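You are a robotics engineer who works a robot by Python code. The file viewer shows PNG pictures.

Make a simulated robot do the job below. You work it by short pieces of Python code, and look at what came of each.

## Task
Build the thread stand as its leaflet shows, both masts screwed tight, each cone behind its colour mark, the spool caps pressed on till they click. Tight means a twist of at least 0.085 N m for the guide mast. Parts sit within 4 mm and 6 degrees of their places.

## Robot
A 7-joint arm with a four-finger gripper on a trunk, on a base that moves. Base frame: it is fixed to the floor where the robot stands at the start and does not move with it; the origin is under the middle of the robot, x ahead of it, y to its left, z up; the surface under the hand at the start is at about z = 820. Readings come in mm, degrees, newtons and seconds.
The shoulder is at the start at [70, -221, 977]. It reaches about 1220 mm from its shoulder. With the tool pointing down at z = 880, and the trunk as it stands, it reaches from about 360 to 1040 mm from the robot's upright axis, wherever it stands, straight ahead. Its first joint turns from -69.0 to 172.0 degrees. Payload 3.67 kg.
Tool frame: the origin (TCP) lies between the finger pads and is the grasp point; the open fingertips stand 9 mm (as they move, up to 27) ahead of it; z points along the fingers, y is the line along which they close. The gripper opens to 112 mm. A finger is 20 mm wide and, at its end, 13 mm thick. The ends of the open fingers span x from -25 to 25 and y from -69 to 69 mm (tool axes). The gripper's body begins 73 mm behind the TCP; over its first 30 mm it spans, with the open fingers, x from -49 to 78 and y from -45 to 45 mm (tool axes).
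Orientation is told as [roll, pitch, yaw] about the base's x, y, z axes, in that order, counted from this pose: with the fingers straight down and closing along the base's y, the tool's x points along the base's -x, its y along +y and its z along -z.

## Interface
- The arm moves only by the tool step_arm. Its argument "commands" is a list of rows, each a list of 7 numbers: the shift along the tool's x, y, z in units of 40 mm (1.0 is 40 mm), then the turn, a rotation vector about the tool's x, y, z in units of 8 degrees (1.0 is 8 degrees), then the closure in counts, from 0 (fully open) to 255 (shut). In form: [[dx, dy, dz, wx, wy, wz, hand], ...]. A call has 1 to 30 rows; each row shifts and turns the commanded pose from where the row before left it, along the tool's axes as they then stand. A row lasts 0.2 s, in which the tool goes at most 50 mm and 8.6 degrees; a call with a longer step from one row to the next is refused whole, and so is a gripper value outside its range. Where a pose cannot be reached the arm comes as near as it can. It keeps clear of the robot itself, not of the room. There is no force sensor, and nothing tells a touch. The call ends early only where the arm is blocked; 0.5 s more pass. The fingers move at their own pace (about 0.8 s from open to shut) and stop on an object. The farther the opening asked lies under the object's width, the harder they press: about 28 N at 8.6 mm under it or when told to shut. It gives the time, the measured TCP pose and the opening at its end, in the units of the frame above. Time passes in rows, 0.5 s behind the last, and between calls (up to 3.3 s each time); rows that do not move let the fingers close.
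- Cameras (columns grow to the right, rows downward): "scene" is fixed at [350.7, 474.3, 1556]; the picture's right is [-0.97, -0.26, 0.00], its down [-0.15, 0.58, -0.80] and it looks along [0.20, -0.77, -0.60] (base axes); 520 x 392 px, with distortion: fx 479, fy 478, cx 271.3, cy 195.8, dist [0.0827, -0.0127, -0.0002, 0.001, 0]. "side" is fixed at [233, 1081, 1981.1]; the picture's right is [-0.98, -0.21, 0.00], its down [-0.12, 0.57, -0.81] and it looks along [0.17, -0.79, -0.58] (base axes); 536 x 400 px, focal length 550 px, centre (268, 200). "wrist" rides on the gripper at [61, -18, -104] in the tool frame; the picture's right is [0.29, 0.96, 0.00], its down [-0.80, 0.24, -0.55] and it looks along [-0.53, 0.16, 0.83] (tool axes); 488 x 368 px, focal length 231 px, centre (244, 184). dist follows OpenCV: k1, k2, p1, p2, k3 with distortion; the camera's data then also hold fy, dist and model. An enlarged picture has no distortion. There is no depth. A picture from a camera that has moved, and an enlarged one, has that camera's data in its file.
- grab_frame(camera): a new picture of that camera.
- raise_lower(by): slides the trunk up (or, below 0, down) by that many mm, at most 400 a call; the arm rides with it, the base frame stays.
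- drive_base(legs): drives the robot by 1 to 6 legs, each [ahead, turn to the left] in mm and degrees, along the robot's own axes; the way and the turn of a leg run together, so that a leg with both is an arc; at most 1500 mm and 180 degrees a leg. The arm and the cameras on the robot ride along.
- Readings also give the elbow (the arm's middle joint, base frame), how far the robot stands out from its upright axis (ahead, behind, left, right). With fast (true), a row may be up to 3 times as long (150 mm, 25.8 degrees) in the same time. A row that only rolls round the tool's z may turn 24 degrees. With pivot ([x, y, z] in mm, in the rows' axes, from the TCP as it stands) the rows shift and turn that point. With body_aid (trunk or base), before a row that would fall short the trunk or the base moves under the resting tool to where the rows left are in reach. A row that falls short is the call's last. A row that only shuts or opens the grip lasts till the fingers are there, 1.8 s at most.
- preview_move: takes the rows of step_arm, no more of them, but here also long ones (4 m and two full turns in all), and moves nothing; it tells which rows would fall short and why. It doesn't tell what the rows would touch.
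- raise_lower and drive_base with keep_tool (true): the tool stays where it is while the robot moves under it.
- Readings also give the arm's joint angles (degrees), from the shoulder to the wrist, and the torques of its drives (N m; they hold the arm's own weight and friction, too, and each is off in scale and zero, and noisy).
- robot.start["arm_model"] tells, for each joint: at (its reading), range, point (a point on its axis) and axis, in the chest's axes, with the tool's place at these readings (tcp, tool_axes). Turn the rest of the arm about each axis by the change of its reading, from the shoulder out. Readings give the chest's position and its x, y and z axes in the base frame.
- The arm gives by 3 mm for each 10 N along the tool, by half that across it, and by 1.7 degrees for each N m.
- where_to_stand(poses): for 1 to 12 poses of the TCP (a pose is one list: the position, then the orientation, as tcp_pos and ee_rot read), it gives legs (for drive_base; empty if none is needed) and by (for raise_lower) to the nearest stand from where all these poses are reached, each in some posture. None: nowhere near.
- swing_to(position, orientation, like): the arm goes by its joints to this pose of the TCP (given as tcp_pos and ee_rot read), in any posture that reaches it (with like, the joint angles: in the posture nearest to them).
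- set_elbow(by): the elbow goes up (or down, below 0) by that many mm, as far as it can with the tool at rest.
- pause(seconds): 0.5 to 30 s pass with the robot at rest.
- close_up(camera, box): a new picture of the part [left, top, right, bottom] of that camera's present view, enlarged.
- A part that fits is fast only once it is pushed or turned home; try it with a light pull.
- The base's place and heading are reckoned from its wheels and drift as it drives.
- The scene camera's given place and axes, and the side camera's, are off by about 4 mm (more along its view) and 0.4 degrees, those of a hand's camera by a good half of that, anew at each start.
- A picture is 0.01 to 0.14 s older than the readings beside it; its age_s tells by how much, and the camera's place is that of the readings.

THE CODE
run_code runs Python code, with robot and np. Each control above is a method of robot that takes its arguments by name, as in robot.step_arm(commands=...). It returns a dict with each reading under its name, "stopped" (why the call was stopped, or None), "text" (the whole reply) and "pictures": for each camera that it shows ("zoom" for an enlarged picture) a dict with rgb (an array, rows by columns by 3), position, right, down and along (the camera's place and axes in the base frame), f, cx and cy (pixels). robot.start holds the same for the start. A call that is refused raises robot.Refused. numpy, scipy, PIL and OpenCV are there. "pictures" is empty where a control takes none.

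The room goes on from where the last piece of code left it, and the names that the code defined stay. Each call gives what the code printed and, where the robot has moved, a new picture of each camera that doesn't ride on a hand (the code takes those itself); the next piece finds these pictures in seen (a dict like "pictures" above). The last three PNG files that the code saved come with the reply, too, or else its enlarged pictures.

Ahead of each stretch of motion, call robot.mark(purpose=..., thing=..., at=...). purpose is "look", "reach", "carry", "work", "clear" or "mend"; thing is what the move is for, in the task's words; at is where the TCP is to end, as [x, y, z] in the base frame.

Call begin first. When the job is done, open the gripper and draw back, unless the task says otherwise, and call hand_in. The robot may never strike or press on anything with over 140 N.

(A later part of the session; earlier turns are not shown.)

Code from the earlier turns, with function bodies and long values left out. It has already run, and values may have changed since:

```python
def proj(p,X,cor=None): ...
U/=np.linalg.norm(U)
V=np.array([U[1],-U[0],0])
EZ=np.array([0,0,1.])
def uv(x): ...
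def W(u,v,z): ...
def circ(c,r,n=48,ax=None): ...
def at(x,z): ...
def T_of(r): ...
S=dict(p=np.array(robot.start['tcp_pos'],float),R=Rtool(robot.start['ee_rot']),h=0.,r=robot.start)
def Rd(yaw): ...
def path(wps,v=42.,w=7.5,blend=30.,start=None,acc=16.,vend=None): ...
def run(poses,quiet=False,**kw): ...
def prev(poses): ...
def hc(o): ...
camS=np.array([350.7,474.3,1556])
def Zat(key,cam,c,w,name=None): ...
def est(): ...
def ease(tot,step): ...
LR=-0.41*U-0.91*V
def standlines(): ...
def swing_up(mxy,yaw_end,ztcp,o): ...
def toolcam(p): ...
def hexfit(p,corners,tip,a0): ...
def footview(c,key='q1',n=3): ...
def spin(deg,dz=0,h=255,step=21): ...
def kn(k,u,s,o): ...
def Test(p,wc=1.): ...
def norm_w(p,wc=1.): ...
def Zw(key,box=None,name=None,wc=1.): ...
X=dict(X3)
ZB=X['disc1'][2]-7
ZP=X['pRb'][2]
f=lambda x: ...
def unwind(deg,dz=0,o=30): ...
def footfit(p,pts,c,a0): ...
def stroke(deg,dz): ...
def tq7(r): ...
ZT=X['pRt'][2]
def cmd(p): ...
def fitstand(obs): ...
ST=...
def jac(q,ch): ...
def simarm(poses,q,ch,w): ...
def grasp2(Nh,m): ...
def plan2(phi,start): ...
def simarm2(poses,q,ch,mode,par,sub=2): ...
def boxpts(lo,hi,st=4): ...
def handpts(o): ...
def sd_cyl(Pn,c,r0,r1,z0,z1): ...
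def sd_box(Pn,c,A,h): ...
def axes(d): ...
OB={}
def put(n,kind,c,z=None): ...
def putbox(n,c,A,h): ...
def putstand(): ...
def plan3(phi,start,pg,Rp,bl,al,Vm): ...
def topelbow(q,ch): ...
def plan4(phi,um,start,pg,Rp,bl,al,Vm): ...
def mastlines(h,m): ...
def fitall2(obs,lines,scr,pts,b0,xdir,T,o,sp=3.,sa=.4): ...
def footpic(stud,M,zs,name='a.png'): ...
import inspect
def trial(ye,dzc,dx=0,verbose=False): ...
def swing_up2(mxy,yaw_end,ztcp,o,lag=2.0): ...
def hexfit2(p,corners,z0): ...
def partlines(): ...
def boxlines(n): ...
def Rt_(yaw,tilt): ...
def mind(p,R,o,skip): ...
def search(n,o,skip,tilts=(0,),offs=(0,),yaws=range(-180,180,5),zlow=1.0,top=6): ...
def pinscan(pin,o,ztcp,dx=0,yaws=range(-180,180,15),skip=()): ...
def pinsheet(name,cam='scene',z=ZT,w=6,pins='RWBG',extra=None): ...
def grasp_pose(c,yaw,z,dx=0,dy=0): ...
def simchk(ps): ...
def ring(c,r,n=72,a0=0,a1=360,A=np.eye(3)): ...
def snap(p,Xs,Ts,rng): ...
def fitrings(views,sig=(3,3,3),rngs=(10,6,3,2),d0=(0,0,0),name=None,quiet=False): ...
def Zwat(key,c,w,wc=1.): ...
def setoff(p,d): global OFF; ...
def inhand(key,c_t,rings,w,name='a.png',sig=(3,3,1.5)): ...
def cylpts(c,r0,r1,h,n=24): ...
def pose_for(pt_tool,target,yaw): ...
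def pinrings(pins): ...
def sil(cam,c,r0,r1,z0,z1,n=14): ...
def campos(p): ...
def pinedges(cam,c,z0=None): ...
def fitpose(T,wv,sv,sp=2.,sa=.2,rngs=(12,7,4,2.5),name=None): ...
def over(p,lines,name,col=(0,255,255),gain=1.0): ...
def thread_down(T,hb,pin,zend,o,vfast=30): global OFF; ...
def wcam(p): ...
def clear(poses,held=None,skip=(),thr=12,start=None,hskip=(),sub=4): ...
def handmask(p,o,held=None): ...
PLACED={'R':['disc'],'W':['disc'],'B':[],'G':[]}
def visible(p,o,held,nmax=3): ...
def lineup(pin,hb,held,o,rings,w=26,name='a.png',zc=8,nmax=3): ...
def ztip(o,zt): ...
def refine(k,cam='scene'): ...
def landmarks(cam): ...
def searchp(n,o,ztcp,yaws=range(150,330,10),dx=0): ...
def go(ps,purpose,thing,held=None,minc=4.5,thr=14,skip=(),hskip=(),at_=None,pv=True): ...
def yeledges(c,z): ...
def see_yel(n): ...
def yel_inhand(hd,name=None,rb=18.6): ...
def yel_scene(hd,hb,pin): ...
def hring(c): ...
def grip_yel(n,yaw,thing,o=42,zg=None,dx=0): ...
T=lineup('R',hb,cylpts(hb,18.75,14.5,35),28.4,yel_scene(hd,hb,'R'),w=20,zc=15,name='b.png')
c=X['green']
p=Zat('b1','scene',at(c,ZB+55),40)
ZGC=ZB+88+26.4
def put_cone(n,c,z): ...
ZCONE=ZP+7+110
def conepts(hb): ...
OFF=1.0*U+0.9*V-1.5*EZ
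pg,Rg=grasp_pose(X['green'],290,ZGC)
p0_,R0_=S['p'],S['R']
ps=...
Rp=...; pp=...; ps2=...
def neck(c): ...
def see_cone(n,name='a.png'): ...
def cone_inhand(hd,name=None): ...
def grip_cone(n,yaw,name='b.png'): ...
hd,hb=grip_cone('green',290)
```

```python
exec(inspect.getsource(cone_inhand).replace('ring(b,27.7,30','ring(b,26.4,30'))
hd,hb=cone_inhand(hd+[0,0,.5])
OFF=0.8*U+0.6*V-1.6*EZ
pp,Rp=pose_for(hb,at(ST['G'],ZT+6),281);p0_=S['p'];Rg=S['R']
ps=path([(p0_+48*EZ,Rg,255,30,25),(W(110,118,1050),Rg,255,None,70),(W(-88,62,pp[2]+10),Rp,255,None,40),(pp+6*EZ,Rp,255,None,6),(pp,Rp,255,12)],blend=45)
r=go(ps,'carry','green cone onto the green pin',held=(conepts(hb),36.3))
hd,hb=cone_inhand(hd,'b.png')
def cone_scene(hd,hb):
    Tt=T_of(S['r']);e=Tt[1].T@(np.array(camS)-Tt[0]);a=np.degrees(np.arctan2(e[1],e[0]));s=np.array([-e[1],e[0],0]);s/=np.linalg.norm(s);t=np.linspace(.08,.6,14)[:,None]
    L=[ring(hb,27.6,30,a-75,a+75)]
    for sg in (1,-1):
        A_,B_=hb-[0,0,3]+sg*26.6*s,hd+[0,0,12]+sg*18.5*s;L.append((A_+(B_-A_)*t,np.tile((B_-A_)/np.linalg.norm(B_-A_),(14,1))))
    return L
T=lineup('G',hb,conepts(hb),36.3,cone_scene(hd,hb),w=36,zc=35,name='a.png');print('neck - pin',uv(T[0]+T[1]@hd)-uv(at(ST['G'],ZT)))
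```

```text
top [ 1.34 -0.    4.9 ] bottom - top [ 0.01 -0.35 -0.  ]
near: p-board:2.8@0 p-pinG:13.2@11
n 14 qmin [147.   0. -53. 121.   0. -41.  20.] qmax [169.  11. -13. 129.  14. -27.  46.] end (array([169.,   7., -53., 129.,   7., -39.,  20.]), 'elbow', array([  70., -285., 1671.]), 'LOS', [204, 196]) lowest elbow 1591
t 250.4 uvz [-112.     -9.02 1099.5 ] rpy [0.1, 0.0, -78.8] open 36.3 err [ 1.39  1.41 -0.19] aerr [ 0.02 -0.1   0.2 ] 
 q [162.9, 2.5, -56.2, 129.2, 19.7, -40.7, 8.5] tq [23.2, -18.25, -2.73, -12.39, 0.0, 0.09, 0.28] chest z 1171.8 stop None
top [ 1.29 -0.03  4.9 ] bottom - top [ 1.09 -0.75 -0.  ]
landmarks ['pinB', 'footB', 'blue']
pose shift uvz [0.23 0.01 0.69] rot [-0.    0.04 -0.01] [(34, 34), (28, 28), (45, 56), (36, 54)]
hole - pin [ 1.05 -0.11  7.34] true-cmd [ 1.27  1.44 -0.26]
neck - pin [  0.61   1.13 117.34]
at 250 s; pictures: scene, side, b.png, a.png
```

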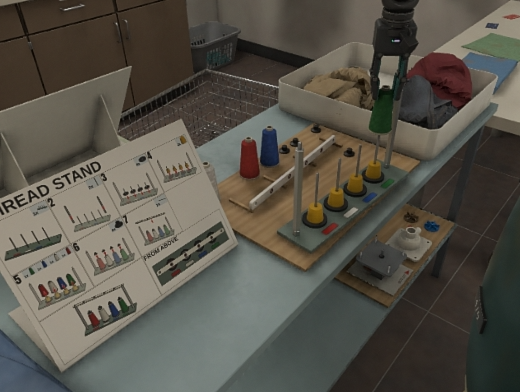

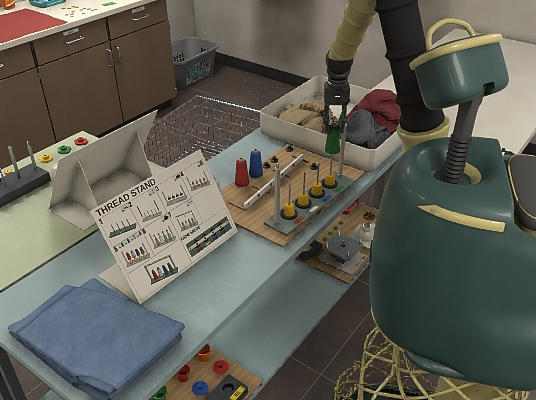

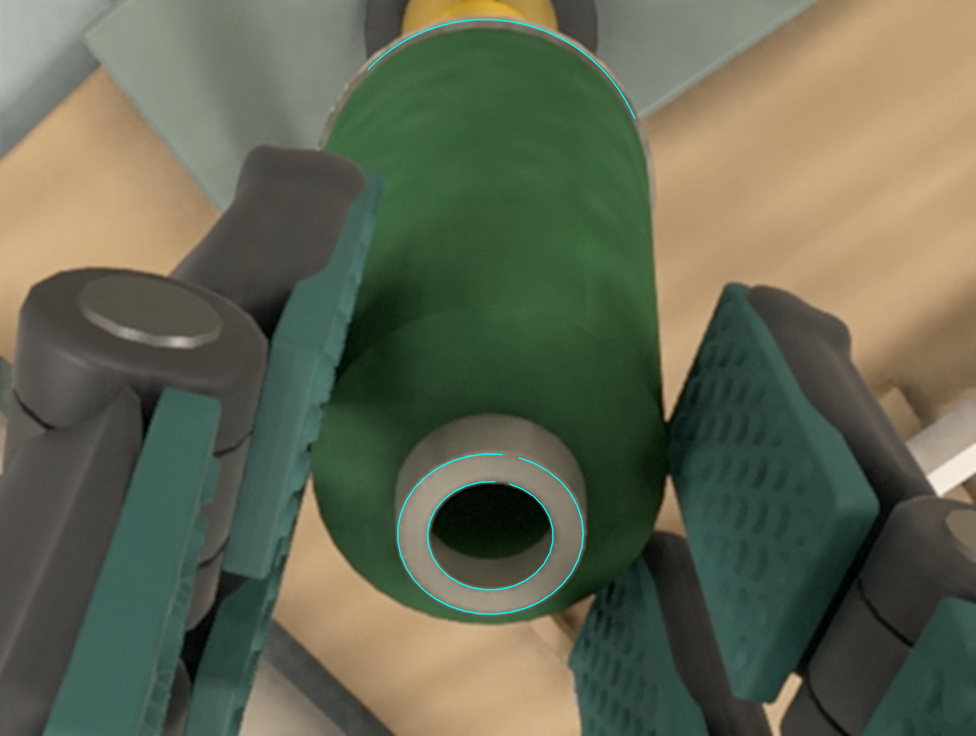

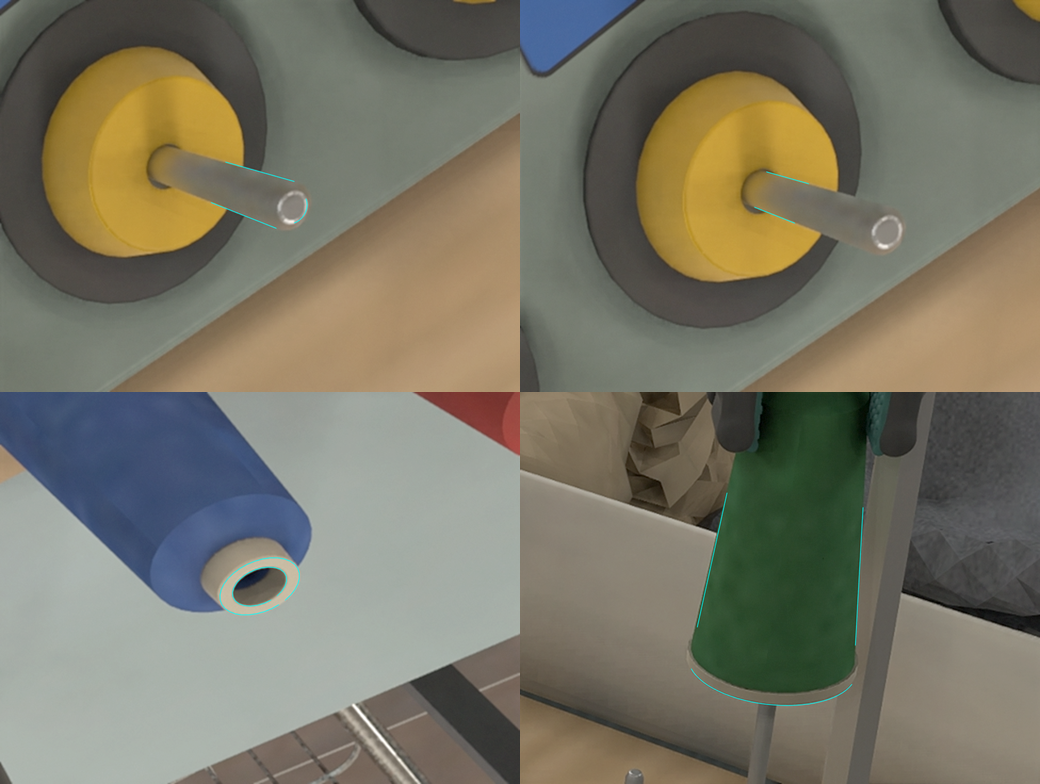

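```python
def cone_down(T,hd,pin,gap=1.5):
    global OFF
    OFF=T[0]-S['p'];top=T[0]+T[1]@hd;e=at(ST[pin],0)-at(top,0);R=S['R']
    p1=S['p']+e;pe=p1-(top[2]-ZCONE-gap)*EZ
    return path([(p1-10*EZ,R,255,10,0),(pe+34*EZ,R,255,30,0),(pe+8*EZ,R,255,12,0),(pe,R,255,5,0)])
ps=cone_down(T,hd,'G')
r=go(ps,'carry','green cone onto the green pin',held=(conepts(hd+[0,0,110]),36.3),hskip=['pinG','dG','hG'],minc=3.5)
def cring(c,dz=0): return [circ(at(ST[c],ZP+7+dz),27.6),circ(at(ST[c],ZCONE+dz),8.85)]
p=Zat('g5','scene',at(ST['G'],ZP+65),45);over(p,cring('G',1.5),'a.png',gain=1.4)
hd2,hb2=cone_inhand(hd,'b.png')
```

```text
near: p-plate:8.5@8 h-mastG:9.4@8
n 9 qmin [157.   3. -56. 129.  20. -40.   6.] qmax [163.  15. -51. 132.  23. -23.   8.] end (array([157.,  15., -51., 132.,  23., -23.,   6.]), 'elbow', array([  44., -167., 1617.]), 'LOS', [194, 190]) lowest elbow 1617
t 252.5 uvz [-112.61  -10.39  967.  ] rpy [0.1, 0.0, -78.8] open 36.3 err [ 1.38  1.18 -2.02] aerr [ 0.02 -0.1   0.2 ] 
 q [155.5, 14.2, -51.1, 132.3, 27.0, -23.9, 2.2] tq [26.04, -21.67, -1.84, -8.37, 0.07, 0.08, 0.19] chest z 1174.5 stop None
top [ 1.22 -0.04  4.9 ] bottom - top [ 2.01 -0.76 -0.  ]
at 252 s; pictures: scene, side, a.png, b.png
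```

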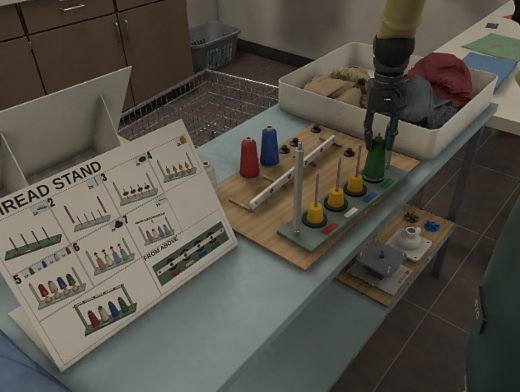

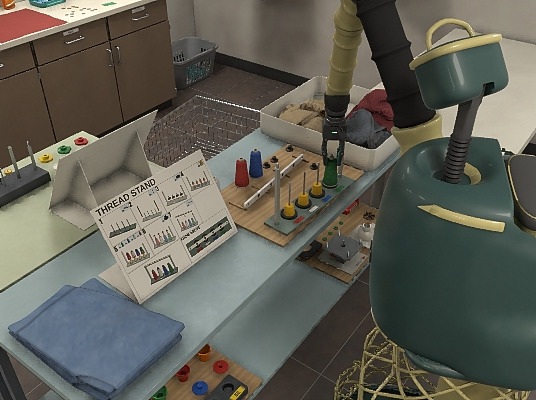

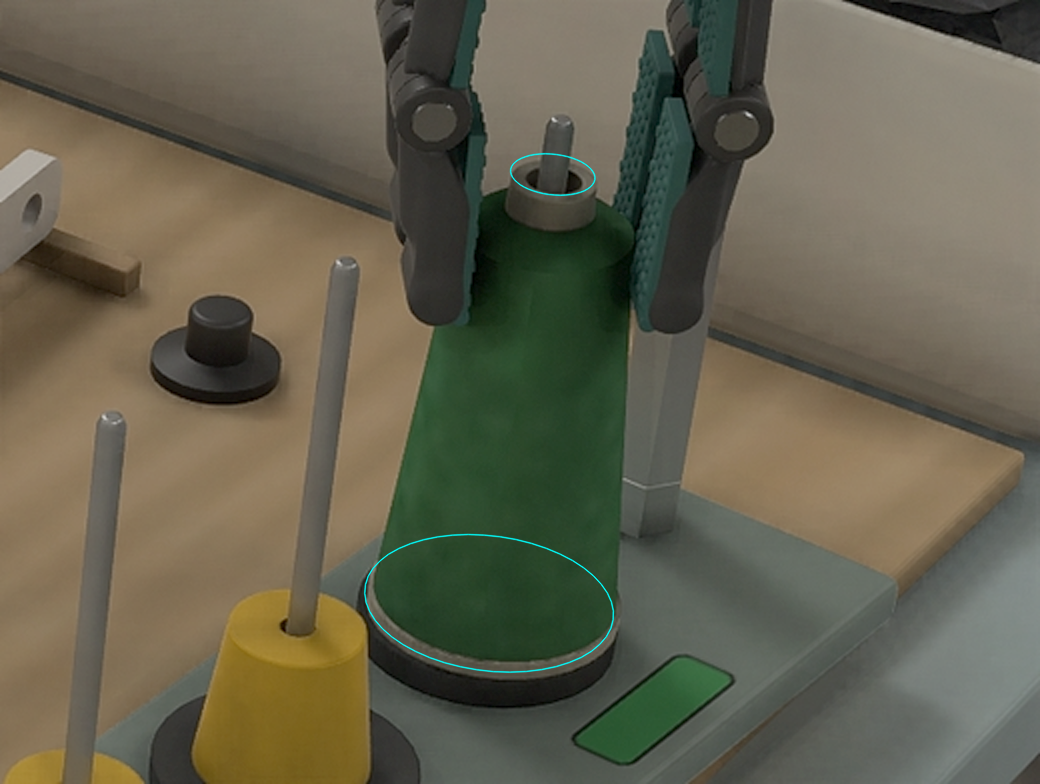

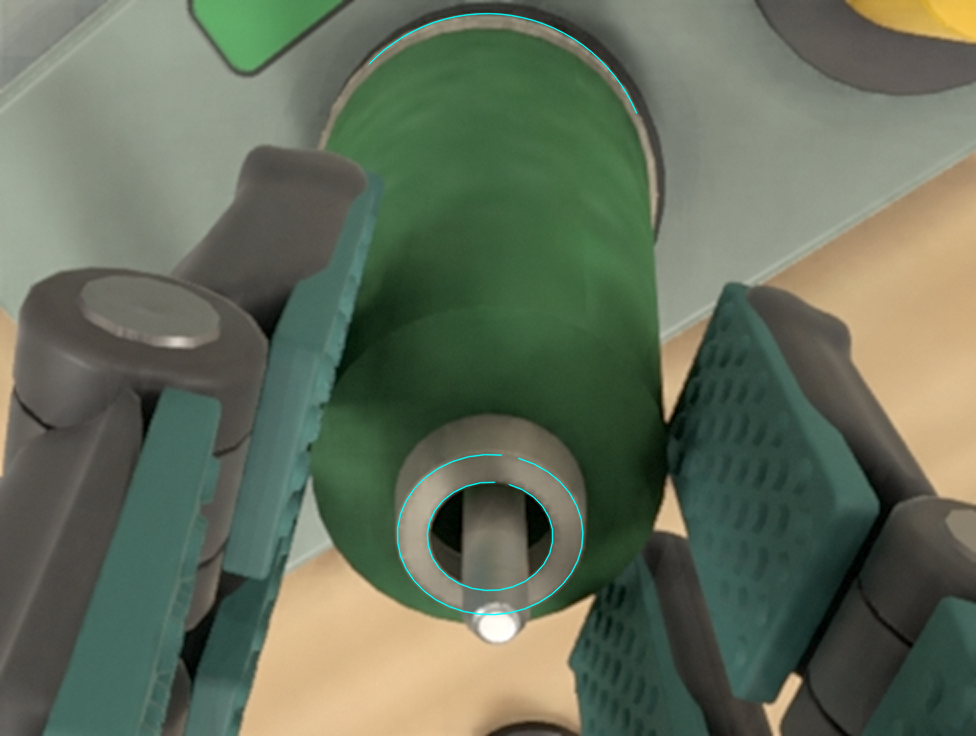

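```python
def cone_done(pin): put_cone('cone'+pin,ST[pin],ZP+7);PLACED[pin].append('cone')
robot.mark(purpose='clear',thing='green cone',at=list(S['p']))
r=run([(S['p'],S['R'],hc(51))],quiet=True);cone_done('G')
OFF=0.8*U+0.9*V-1.8*EZ
pg,Rg=grasp_pose(X['blue'],275,ZGC);p0_,R0_=S['p'],S['R']
ps=path([(p0_+54*EZ,R0_,hc(51),None,16),(W(-92,62,1024),R0_,hc(52),None,50),(pg+60*EZ-8*V,Rg,hc(52),None,24),(pg+30*EZ,Rg,hc(52),20,0)],blend=30)
r=go(ps,'reach','blue cone',at_=pg,minc=4)
hd,hb=grip_cone('blue',275,None);hb=hd+[0,0,110]
OFF=0.6*U+0.9*V-0.8*EZ
pp,Rp=pose_for(hb,at(ST['B'],ZT+6),275);p0_=S['p'];Rg=S['R']
ps=path([(p0_+50*EZ,Rg,255,30,25),(W(-28,85,pp[2]+10),Rp,255,None,60),(pp+6*EZ,Rp,255,None,6),(pp,Rp,255,12)],blend=45)
r=go(ps,'carry','blue cone onto the blue pin',held=(conepts(hb),36.3))
def cone_place(n,pin,hd):
    hd,hb=cone_inhand(hd,None);assert np.linalg.norm((hb-hd)[:2])<4;hb=hd+[0,0,110]
    T=lineup(pin,hb,conepts(hb),36.3,cone_scene(hd,hb),w=36,zc=35,name='b.png');assert np.linalg.norm((T[0]+T[1]@hd-ST[pin])[:2])<3.5
    ps=cone_down(T,hd,pin,gap=2.2)
    r=go(ps,'carry',n+' cone onto the '+n+' pin',held=(conepts(hb),36.3),hskip=['pin'+pin,'d'+pin,'h'+pin],minc=3.5)
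    p=Zat('g5','scene',at(ST[pin],ZP+65),50);over(p,cring(pin,0.5)+cring('G'),'c.png',gain=1.4)
cone_place('blue','B',hd)
```

```text
near: h-coneG:6.0@0 h-mastG:8.7@1
n 12 qmin [135.   6. -53. 100.  26. -46.   2.] qmax [157.  13. -41. 132.  34. -25.  25.] end (array([135.,   7., -41., 100.,  34., -45.,  25.]), 'elbow', array([ 180.,  -46., 1518.]), 'LOS', [197, 192]) lowest elbow 1518
t 255.9 uvz [-15.37 254.68 975.3 ] rpy [0.1, 0.3, -85.1] open 51.2 err [ 2.05 -1.07 -2.28] aerr [ 0.31 -0.07 -0.1 ] 
 q [134.8, 6.7, -40.9, 100.3, 34.8, -45.3, 23.9] tq [45.38, -15.0, -6.83, -11.57, -0.01, 0.06, 0.19] chest z 1174.4 stop None
shift uvz [-0.53 -0.01  0.  ] inliers 49 of 64
OFF uvz [ 2.06 -0.24 -2.26]
near: 
t 257.9 uvz [-18.25 256.84 946.9 ] rpy [-0.1, 0.3, -85.4] open 37.4 err [ 0.44 -0.05 -1.14] aerr [ 0.29  0.12 -0.4 ] 
 q [132.9, 8.3, -39.6, 100.1, 35.5, -43.0, 23.7] tq [44.68, -14.67, -7.1, -11.32, -0.06, 0.09, 0.24] chest z 1174.4 stop None
top [2.04 0.02 4.4 ] bottom - top [-0.42 -0.4  -0.  ]
near: p-board:3.6@0 p-pinB:13.1@9
n 12 qmin [133.  -6. -51. 100.  28. -46.  15.] qmax [160.   8. -40. 133.  35. -42.  24.] end (array([160.,  -5., -51., 133.,  29., -42.,  15.]), 'elbow', array([ 203., -256., 1655.]), 'LOS', [201, 194]) lowest elbow 1506
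t 260.7 uvz [ -35.09   -4.22 1095.4 ] rpy [-0.2, 0.2, -85.0] open 37.4 err [-0.84  1.46 -2.99] aerr [0.18 0.22 0.  ] 
 q [159.9, -5.2, -50.8, 132.4, 28.5, -42.1, 14.6] tq [26.34, -11.21, -5.24, -12.13, -0.12, 0.04, 0.21] chest z 1174.1 stop None
top [ 2.01 -0.03  4.4 ] bottom - top [-0.24 -0.28 -0.  ]
landmarks ['pinW', 'footW', 'red']
pose shift uvz [-0.18  0.37  0.19] rot [ 0.02 -0.11 -0.  ] [(35, 35), (28, 28), (44, 54), (53, 58)]
hole - pin [-1.1   0.68  4.55] true-cmd [-0.66  1.69 -2.25]
near: p-plate:9.2@8
n 9 qmin [153.  -5. -50. 133.  29. -41.  10.] qmax [160.   7. -44. 136.  35. -24.  14.] end (array([153.,   7., -44., 136.,  35., -24.,  10.]), 'elbow', array([ 124., -162., 1620.]), 'LOS', [191, 188]) lowest elbow 1620
t 262.9 uvz [-32.2   -3.64 969.  ] rpy [-0.1, 0.2, -85.0] open 37.4 err [ 0.74  2.79 -2.21] aerr [0.19 0.12 0.  ] 
 q [153.4, 7.5, -43.4, 135.4, 33.9, -23.7, 11.1] tq [29.77, -16.61, -2.91, -8.36, 0.02, 0.05, 0.23] chest z 1174.1 stop None
at 263 s; pictures: scene, side, a.png, b.png, c.png
```

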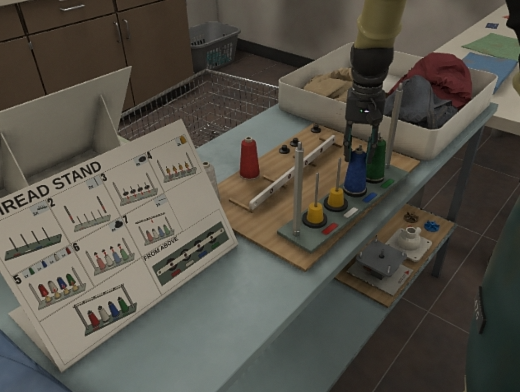

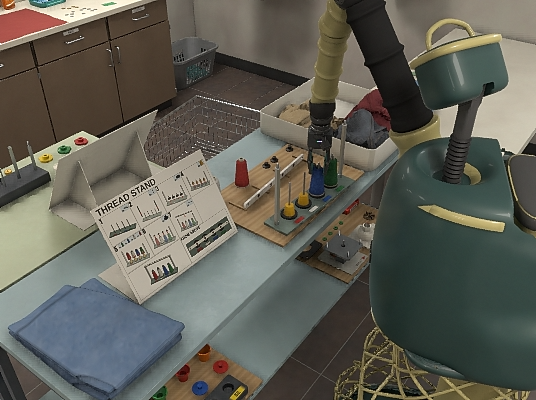

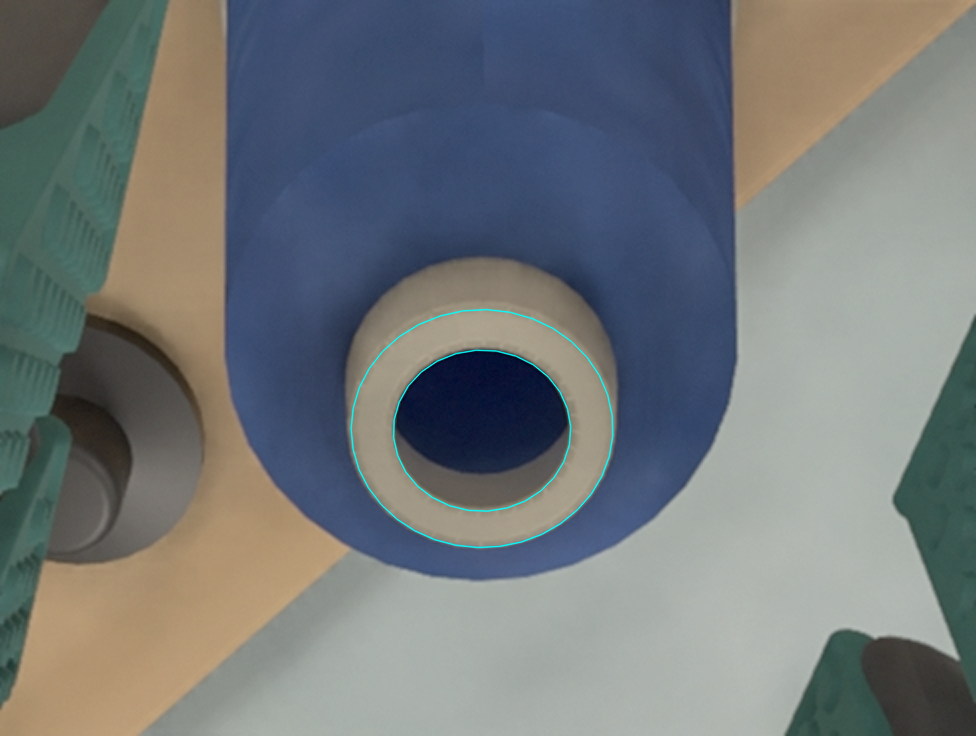

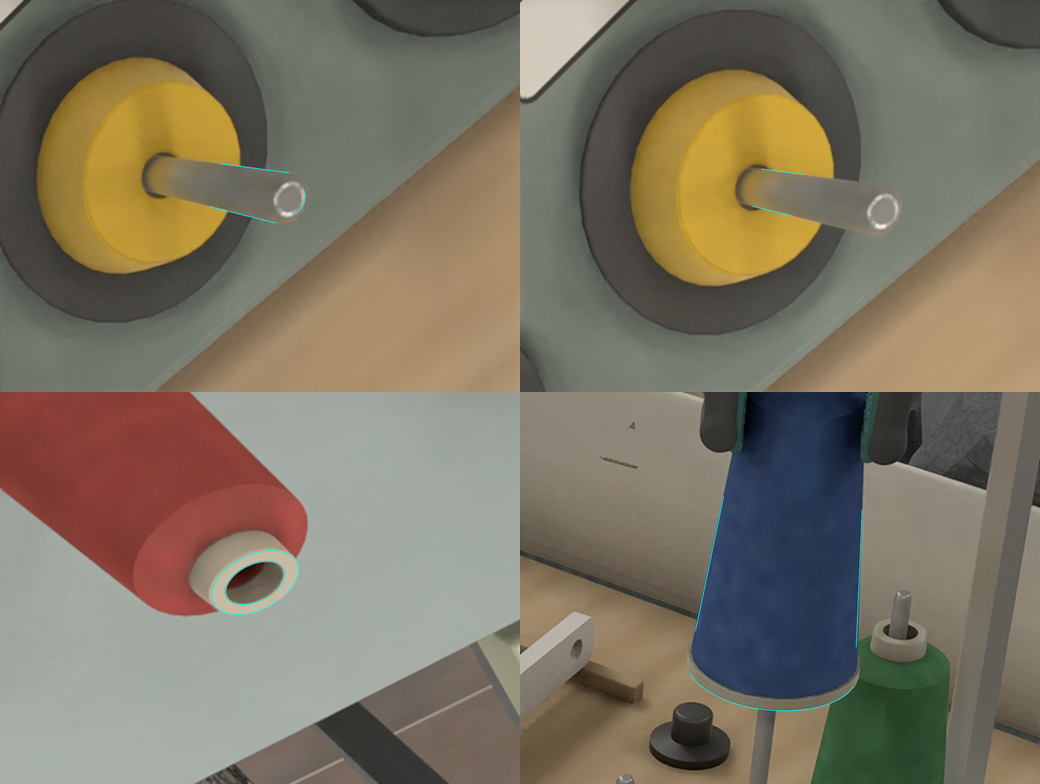

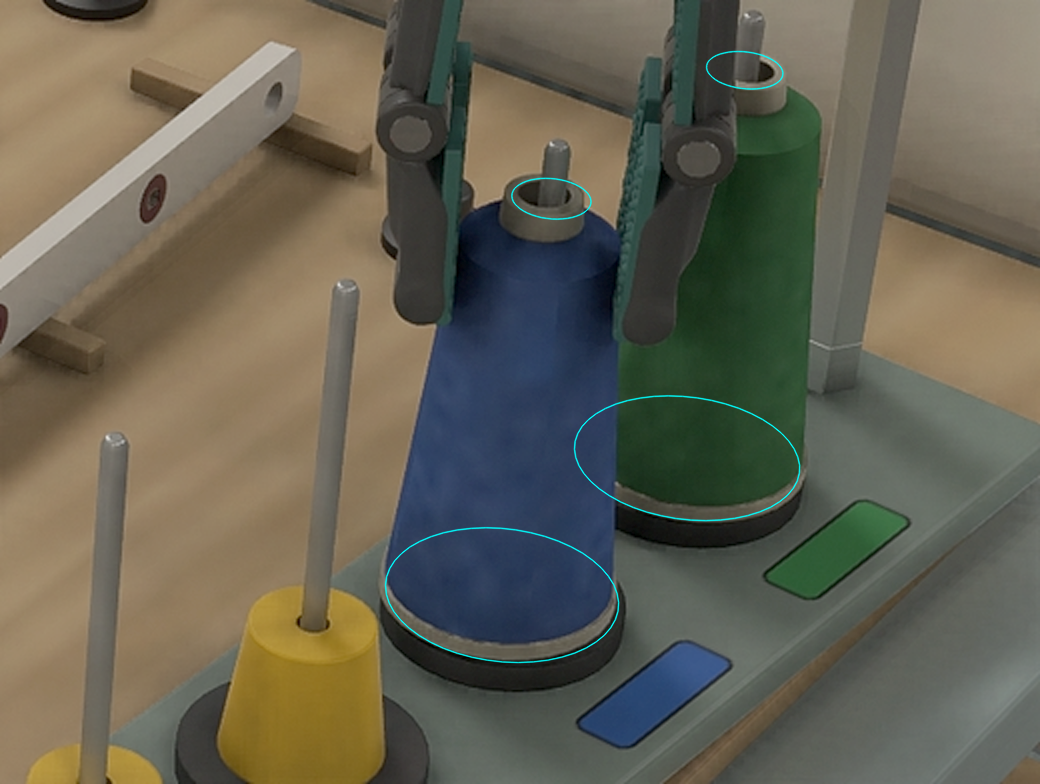

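```python
p1=S['p']+1.7*LR-1.2*EZ
robot.mark(purpose='carry',thing='blue cone onto the blue pin',at=list(p1))
r=run([(p1,S['R'],255),(p1,S['R'],255),(p1,S['R'],hc(51))],quiet=True);cone_done('B')
searchp('white',50,ZGC,yaws=range(276,350,4))
OFF=1.0*U+0.9*V-1.8*EZ
pg,Rg=grasp_pose(X['white'],290,ZGC);p0_,R0_=S['p'],S['R']
ps=path([(p0_+54*EZ,R0_,hc(51),None,16),(W(20,70,1024),R0_,hc(52),None,50),(W(170,215,1018),Rg,hc(52),None,40),(pg+52*EZ-3*U,Rg,hc(52),22,14),(pg+30*EZ,Rg,hc(52),16,0)],blend=30)
r=go(ps,'reach','white cone',at_=pg,minc=4,thr=25)
see_cone('white')
p=Zat('g5','side',at(X['white'],1040),50,'b.png')
p=Zat('g6','scene',at(ST['B'],ZP+65),50);over(p,cring('B')+cring('G'),'c.png',gain=1.4)
```

```text
white 276:5(leaflet) 280:9(leaflet) 284:13 288:16 292:14 296:11 300:8(leaflet) 304:5(leaflet) 308:5(leaflet) 312:6(leaflet) 316:7(leaflet) 320:8(leaflet) 324:9 328:11 332:12 336:13 340:13 344:13 348:13
near: h-coneB:5.5@0 h-leaflet:14.9@14 h-pinB:17.6@2 h-white:19.4@14 h-coneG:23.4@0
n 15 qmin [134.  -8. -46. 100.  32. -47.  11.] qmax [155.   7. -28. 136.  35. -25.  28.] end (array([134.,  -7., -28., 100.,  35., -46.,  28.]), 'elbow', array([ 307.,  -92., 1514.]), 'LOS', [190, 187]) lowest elbow 1514
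t 267.3 uvz [213.35 262.33 977.  ] rpy [0.1, 0.2, -70.2] open 50.7 err [-0.24  2.29 -0.58] aerr [ 0.22 -0.03 -0.2 ] 
 q [134.3, -7.3, -28.4, 99.6, 35.6, -46.0, 27.7] tq [50.01, -4.15, -7.41, -12.07, 0.0, 0.11, 0.25] chest z 1172.4 stop None
shift uvz [ 0.32 -0.8  -0.8 ] inliers 46 of 64
OFF uvz [-0.22  2.88 -0.04]
at 267 s; pictures: scene, side, a.png, b.png, c.png
```

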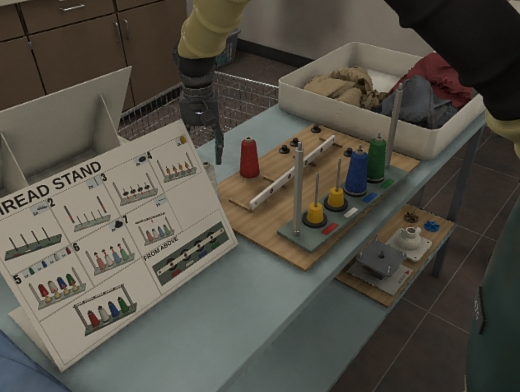

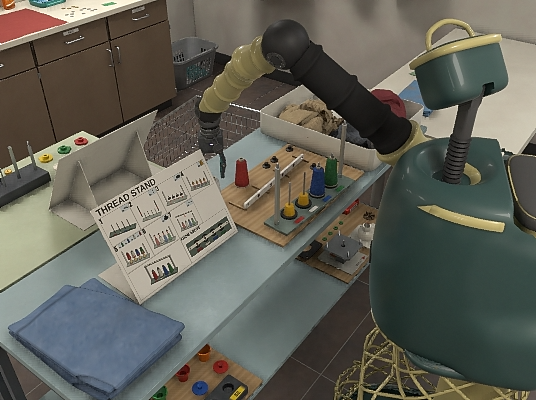

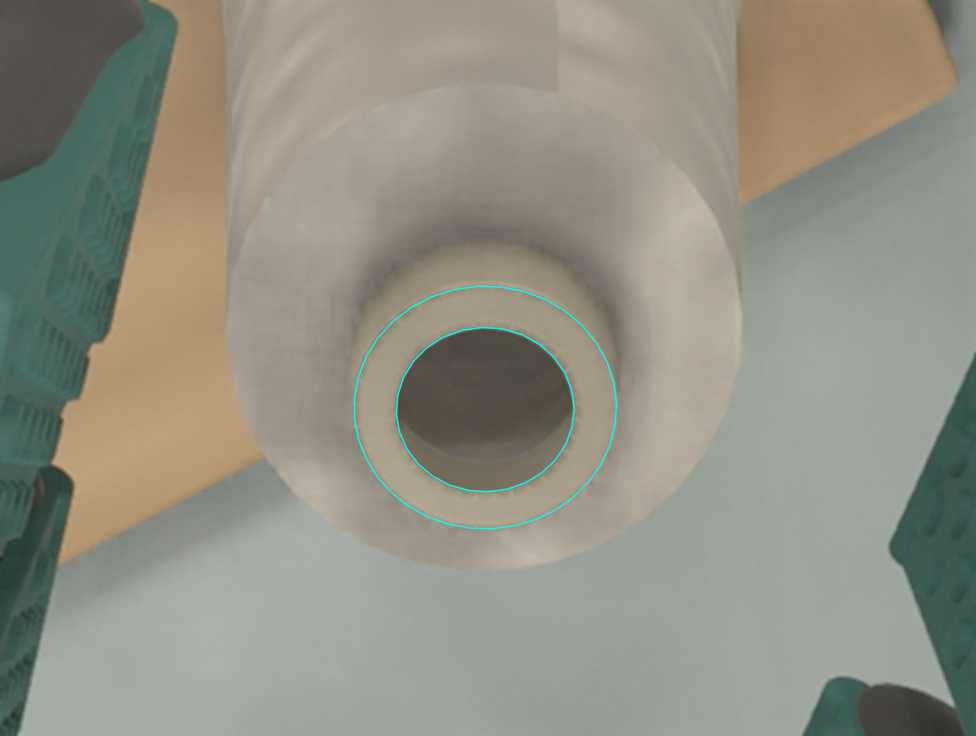

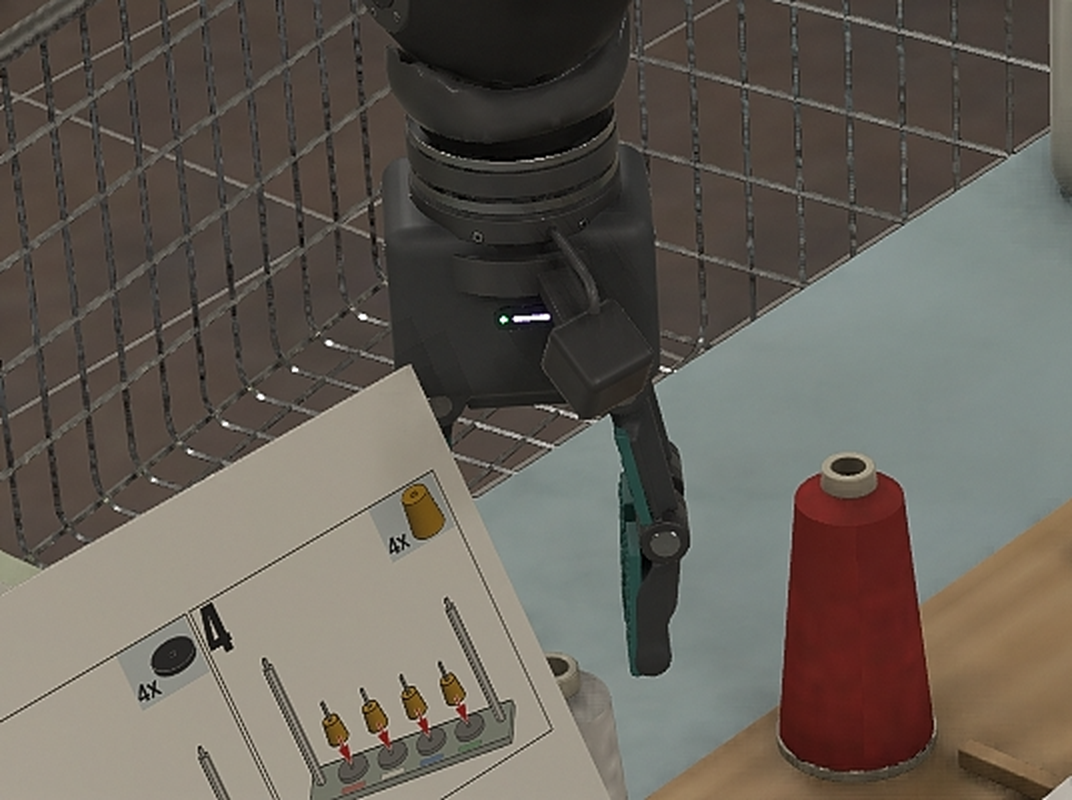

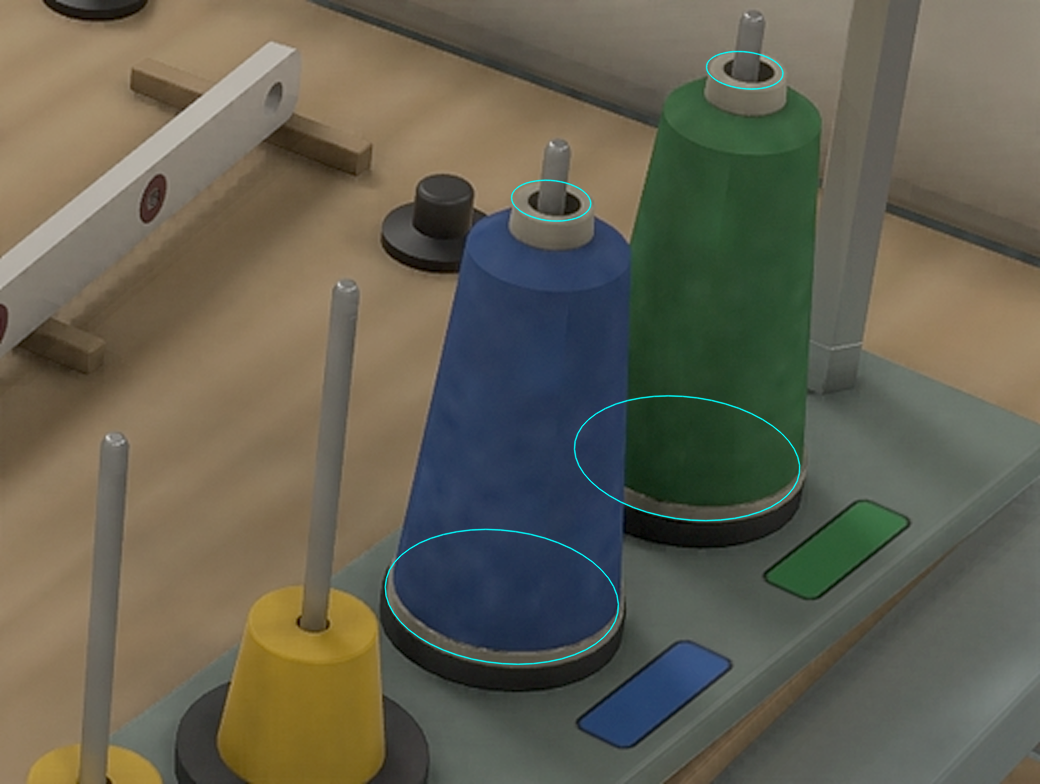

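```python
OFFD=1.15*U+1.35*V-1.3*EZ
def cone_down(T,hd,pin,gap=1.5):
    global OFF
    OFF=T[0]-S['p'];top=T[0]+T[1]@hd;e=at(ST[pin],0)-at(top,0);R=S['R']
    p1=S['p']+e;pe=p1-(top[2]-ZCONE-gap)*EZ;de=(OFF-OFFD)*[1,1,.5];pe=pe+de;OFF=OFF-de
    return path([(p1-10*EZ+de*.4,R,255,10,0),(pe+34*EZ,R,255,30,0),(pe+8*EZ,R,255,12,0),(pe,R,255,5,0)])
hd,hb=grip_cone('white',290,None);hb=hd+[0,0,110]
OFF=0.4*U+1.0*V-1.5*EZ
pp,Rp=pose_for(hb,at(ST['W'],ZT+6),278);p0_=S['p'];Rg=S['R']
ps=path([(p0_+30*EZ-4*U,Rg,255,25,15),(W(160,225,1030),Rg,255,None,40),(W(62,85,pp[2]+10),Rp,255,None,60),(pp+6*EZ,Rp,255,None,6),(pp,Rp,255,12)],blend=45)
r=go(ps,'carry','white cone onto the white pin',held=(conepts(hb),36.3),thr=20)
cone_place('white','W',hd)
```

```text
shift uvz [-0.03 -0.24 -0.  ] inliers 46 of 64
OFF uvz [-0.28  2.97 -0.25]
near: 
t 269.2 uvz [213.42 258.79 944.7 ] rpy [-0.1, 0.3, -70.4] open 37.3 err [-1.45  0.83 -1.33] aerr [ 0.25  0.2  -0.4 ] 
 q [132.3, -6.4, -27.1, 100.0, 36.3, -43.3, 27.3] tq [49.92, -3.32, -7.38, -11.66, -0.04, 0.1, 0.21] chest z 1172.4 stop None
top [-2.01  0.    4.4 ] bottom - top [ 2.39 -0.31 -0.  ]
near: p-board:0.9@0 h-leaflet:13.2@0 p-pinW:13.2@10 p-rest183:19.9@1
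n 13 qmin [133. -11. -42. 100.  30. -47.  20.] qmax [162.  -6. -27. 134.  36. -43.  27.] end (array([161., -11., -42., 134.,  31., -43.,  20.]), 'elbow', array([ 250., -288., 1652.]), 'LOS', [199, 192]) lowest elbow 1503
t 272.3 uvz [  49.91   -0.94 1096.5 ] rpy [0.0, -0.1, -82.4] open 37.3 err [ 0.63  1.74 -2.59] aerr [-0.1  -0.01 -0.4 ] 
 q [161.1, -11.0, -41.7, 134.3, 31.1, -42.5, 19.8] tq [27.61, -6.03, -5.51, -12.28, 0.0, -0.05, 0.27] chest z 1172.7 stop None
top [-2.   -0.05  4.4 ] bottom - top [ 2.34 -0.74  0.  ]
landmarks ['pinR', 'footR']
pose shift uvz [0.31 1.03 0.12] rot [ 0.03  0.   -0.01] [(32, 33), (28, 28), (43, 55)]
hole - pin [-0.23  1.5   5.11] true-cmd [ 0.22  2.54 -2.39]
near: p-plate:9.2@8
n 9 qmin [153. -10. -42. 135.  31. -42.  14.] qmax [161.   1. -35. 137.  38. -23.  19.] end (array([153.,   1., -35., 137.,  38., -23.,  14.]), 'elbow', array([ 182., -176., 1621.]), 'LOS', [187, 185]) lowest elbow 1621
t 274.4 uvz [ 50.85  -1.79 969.4 ] rpy [0.0, -0.1, -82.4] open 37.3 err [ 2.29  1.17 -1.4 ] aerr [-0.1  -0.01 -0.4 ] 
 q [152.4, 0.9, -34.6, 137.4, 38.7, -23.5, 14.3] tq [32.28, -10.3, -3.31, -7.84, -0.08, 0.06, 0.2] chest z 1172.6 stop None
at 274 s; pictures: scene, side, a.png, b.png, c.png
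```

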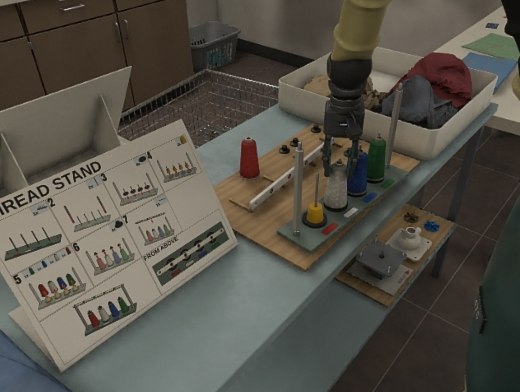

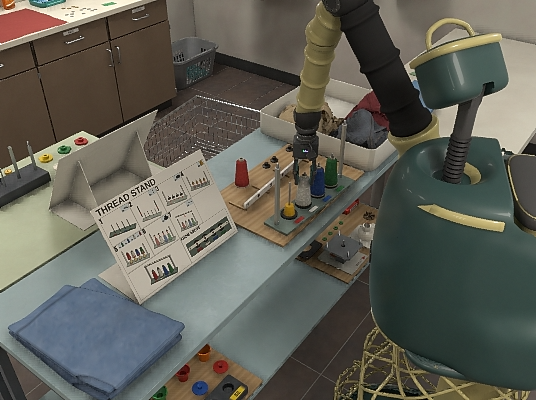

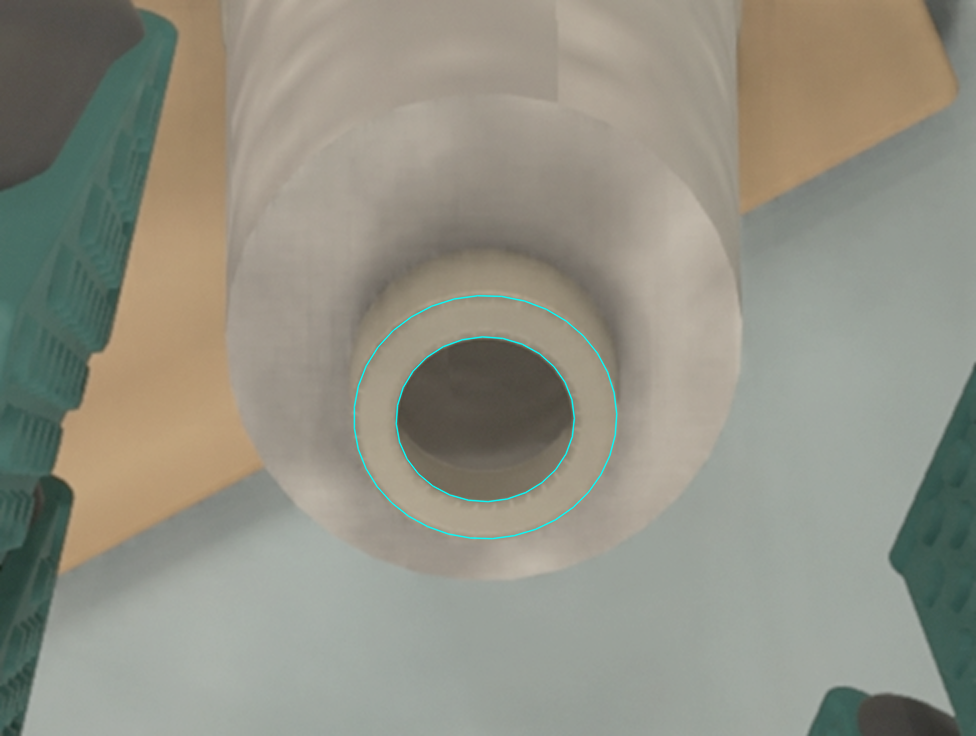

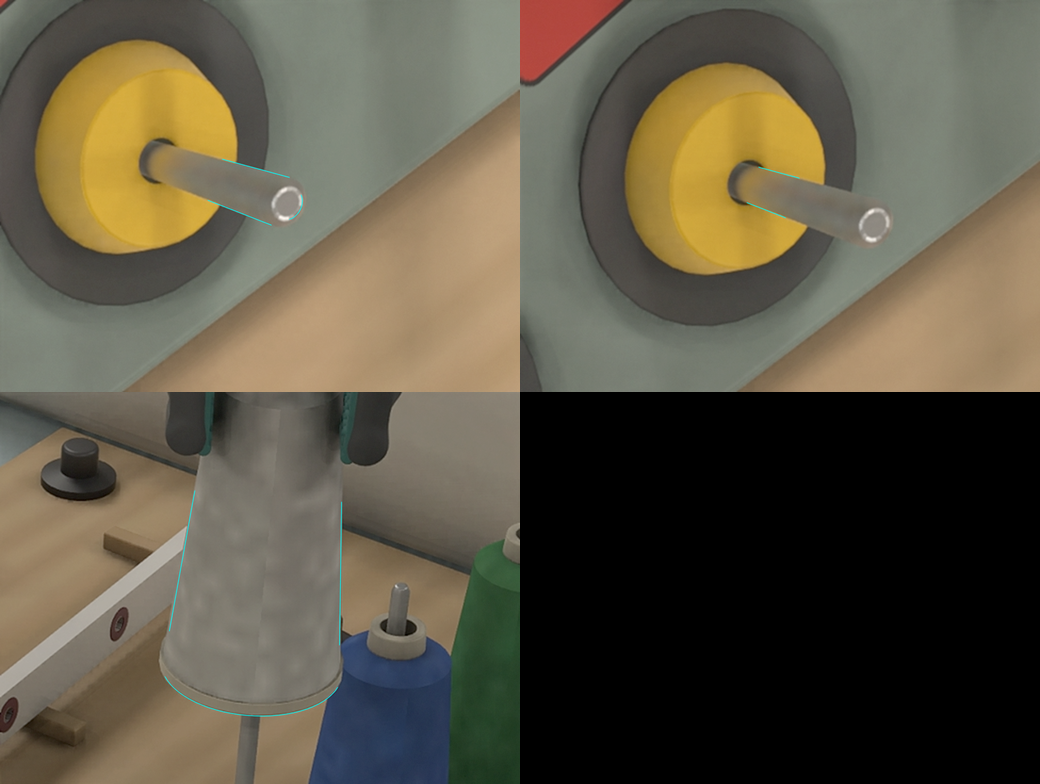

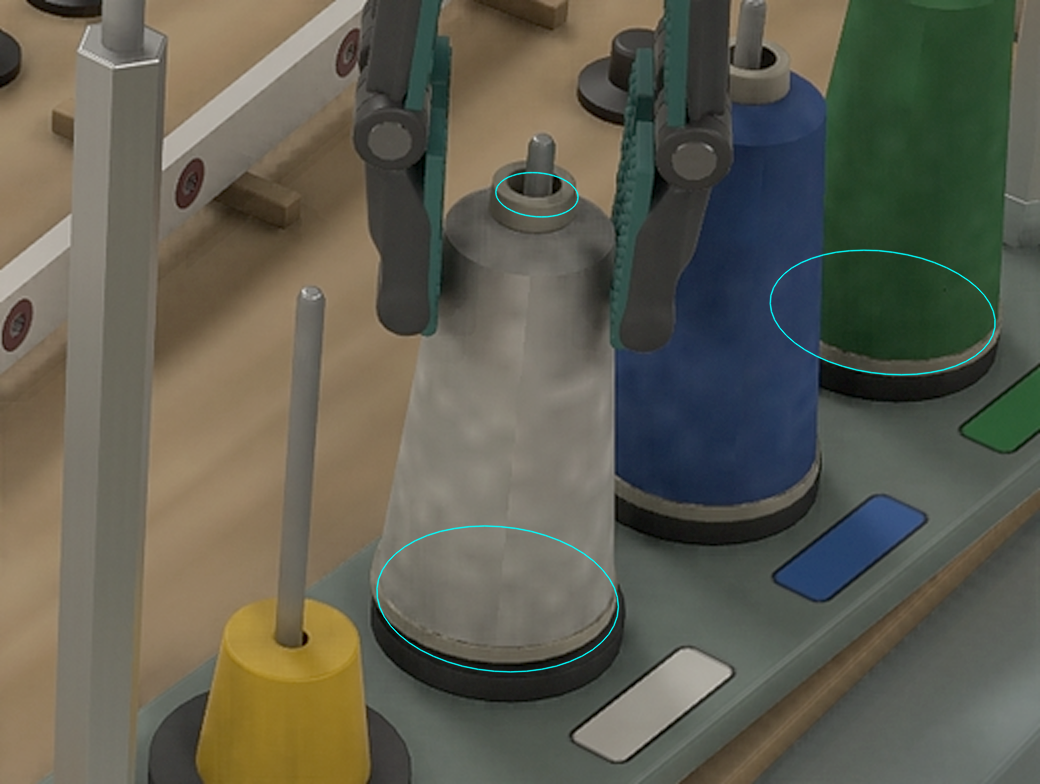

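```python
p1=S['p']+0.6*LR-2.2*EZ
robot.mark(purpose='carry',thing='white cone onto the white pin',at=list(p1))
r=run([(p1,S['R'],255),(p1,S['R'],255),(p1,S['R'],hc(51))],quiet=True);cone_done('W')
OFF=0.8*U+1.2*V-1.6*EZ
pg,Rg=grasp_pose(X['red'],274,ZGC);p0_,R0_=S['p'],S['R']
ps=path([(p0_+54*EZ,R0_,hc(51),None,16),(W(54,70,1024),R0_,hc(52),None,50),(pg+60*EZ-8*V,Rg,hc(52),None,24),(pg+30*EZ,Rg,hc(52),20,0)],blend=30)
r=go(ps,'reach','red cone',at_=pg,minc=4)
hd,hb=grip_cone('red',274,None);hb=hd+[0,0,110]
OFF=0.4*U+1.8*V-2.0*EZ
pp,Rp=pose_for(hb,at(ST['R'],ZT+6),270);p0_=S['p'];Rg=S['R']
ps=path([(p0_+50*EZ,Rg,255,30,25),(W(105,90,pp[2]+10),Rp,255,None,60),(pp+6*EZ,Rp,255,None,6),(pp,Rp,255,12)],blend=45)
r=go(ps,'carry','red cone onto the red pin',held=(conepts(hb),36.3),thr=20)
exec(inspect.getsource(cone_place).replace('gap=2.2','gap=1.2'))
cone_place('red','R',hd)
```

```text
near: h-coneW:5.7@0
n 12 qmin [134.  -4. -38. 101.  36. -47.  14.] qmax [155.   1. -35. 137.  38. -25.  30.] end (array([134.,   1., -37., 101.,  37., -46.,  30.]), 'elbow', array([ 237.,  -60., 1514.]), 'LOS', [195, 190]) lowest elbow 1514
t 278.1 uvz [ 61.6  261.32 978.5 ] rpy [0.1, 0.0, -86.2] open 50.7 err [-0.08  1.84  1.12] aerr [ 0.01 -0.1  -0.2 ] 
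 q [134.2, 1.0, -37.3, 100.9, 36.6, -45.6, 30.2] tq [47.8, -11.29, -7.31, -11.92, 0.02, 0.1, 0.17] chest z 1172.6 stop None
shift uvz [-0.65 -1.16 -0.  ] inliers 38 of 64
OFF uvz [0.76 2.73 0.19]
near: 
t 280.0 uvz [ 62.   259.28 944.2 ] rpy [0.1, 0.0, -86.2] open 36.7 err [ 0.28  1.33 -1.39] aerr [ 0.01 -0.1  -0.2 ] 
 q [132.3, 2.4, -35.8, 101.3, 37.4, -42.5, 29.6] tq [48.87, -11.99, -8.07, -11.68, -0.07, 0.06, 0.29] chest z 1172.6 stop None
top [-1.92  0.24  4.4 ] bottom - top [ 1.11  0.32 -0.  ]
near: p-board:0.0@0 p-pinR:13.1@9 p-rest55:13.7@0
n 12 qmin [133. -19. -39. 101.  36. -49.  30.] qmax [160.   2. -35. 134.  38. -43.  32.] end (array([160., -19., -35., 134.,  38., -46.,  31.]), 'elbow', array([ 321., -312., 1632.]), 'LOS', [196, 190]) lowest elbow 1505
t 282.8 uvz [ 131.37    3.48 1098.1 ] rpy [-0.3, 0.3, -90.0] open 36.6 err [ 2.3   1.74 -1.49] aerr [0.3 0.3 0. ] 
 q [162.6, -15.2, -32.3, 133.8, 32.7, -43.9, 36.8] tq [27.95, -1.24, -5.72, -12.44, -0.13, -0.06, 0.27] chest z 1171.7 stop None
top [-1.9   0.26  4.4 ] bottom - top [ 1.15  0.33 -0.  ]
landmarks ['tipsR']
pose shift uvz [-0.12  1.24  0.91] rot [ 0.01 -0.01  0.01] [(14, 16), (38, 57)]
hole - pin [1.44 0.94 7.38] true-cmd [ 1.51  3.15 -0.62]
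near: p-plate:8.2@8
n 9 qmin [152. -15. -32. 135.  33. -43.  31.] qmax [162.  -4. -26. 137.  40. -24.  36.] end (array([152.,  -4., -26., 137.,  40., -24.,  31.]), 'elbow', array([ 236., -193., 1617.]), 'LOS', [183, 183]) lowest elbow 1617
t 285.0 uvz [129.35   3.62 967.9 ] rpy [-0.2, 0.3, -90.0] open 36.6 err [ 1.06  1.42 -1.02] aerr [0.3 0.2 0. ] 
 q [152.2, -4.0, -25.6, 136.9, 39.5, -24.3, 31.7] tq [33.2, -6.39, -3.72, -7.7, 0.02, -0.03, 0.3] chest z 1171.7 stop None
at 285 s; pictures: scene, side, a.png, b.png, c.png
```

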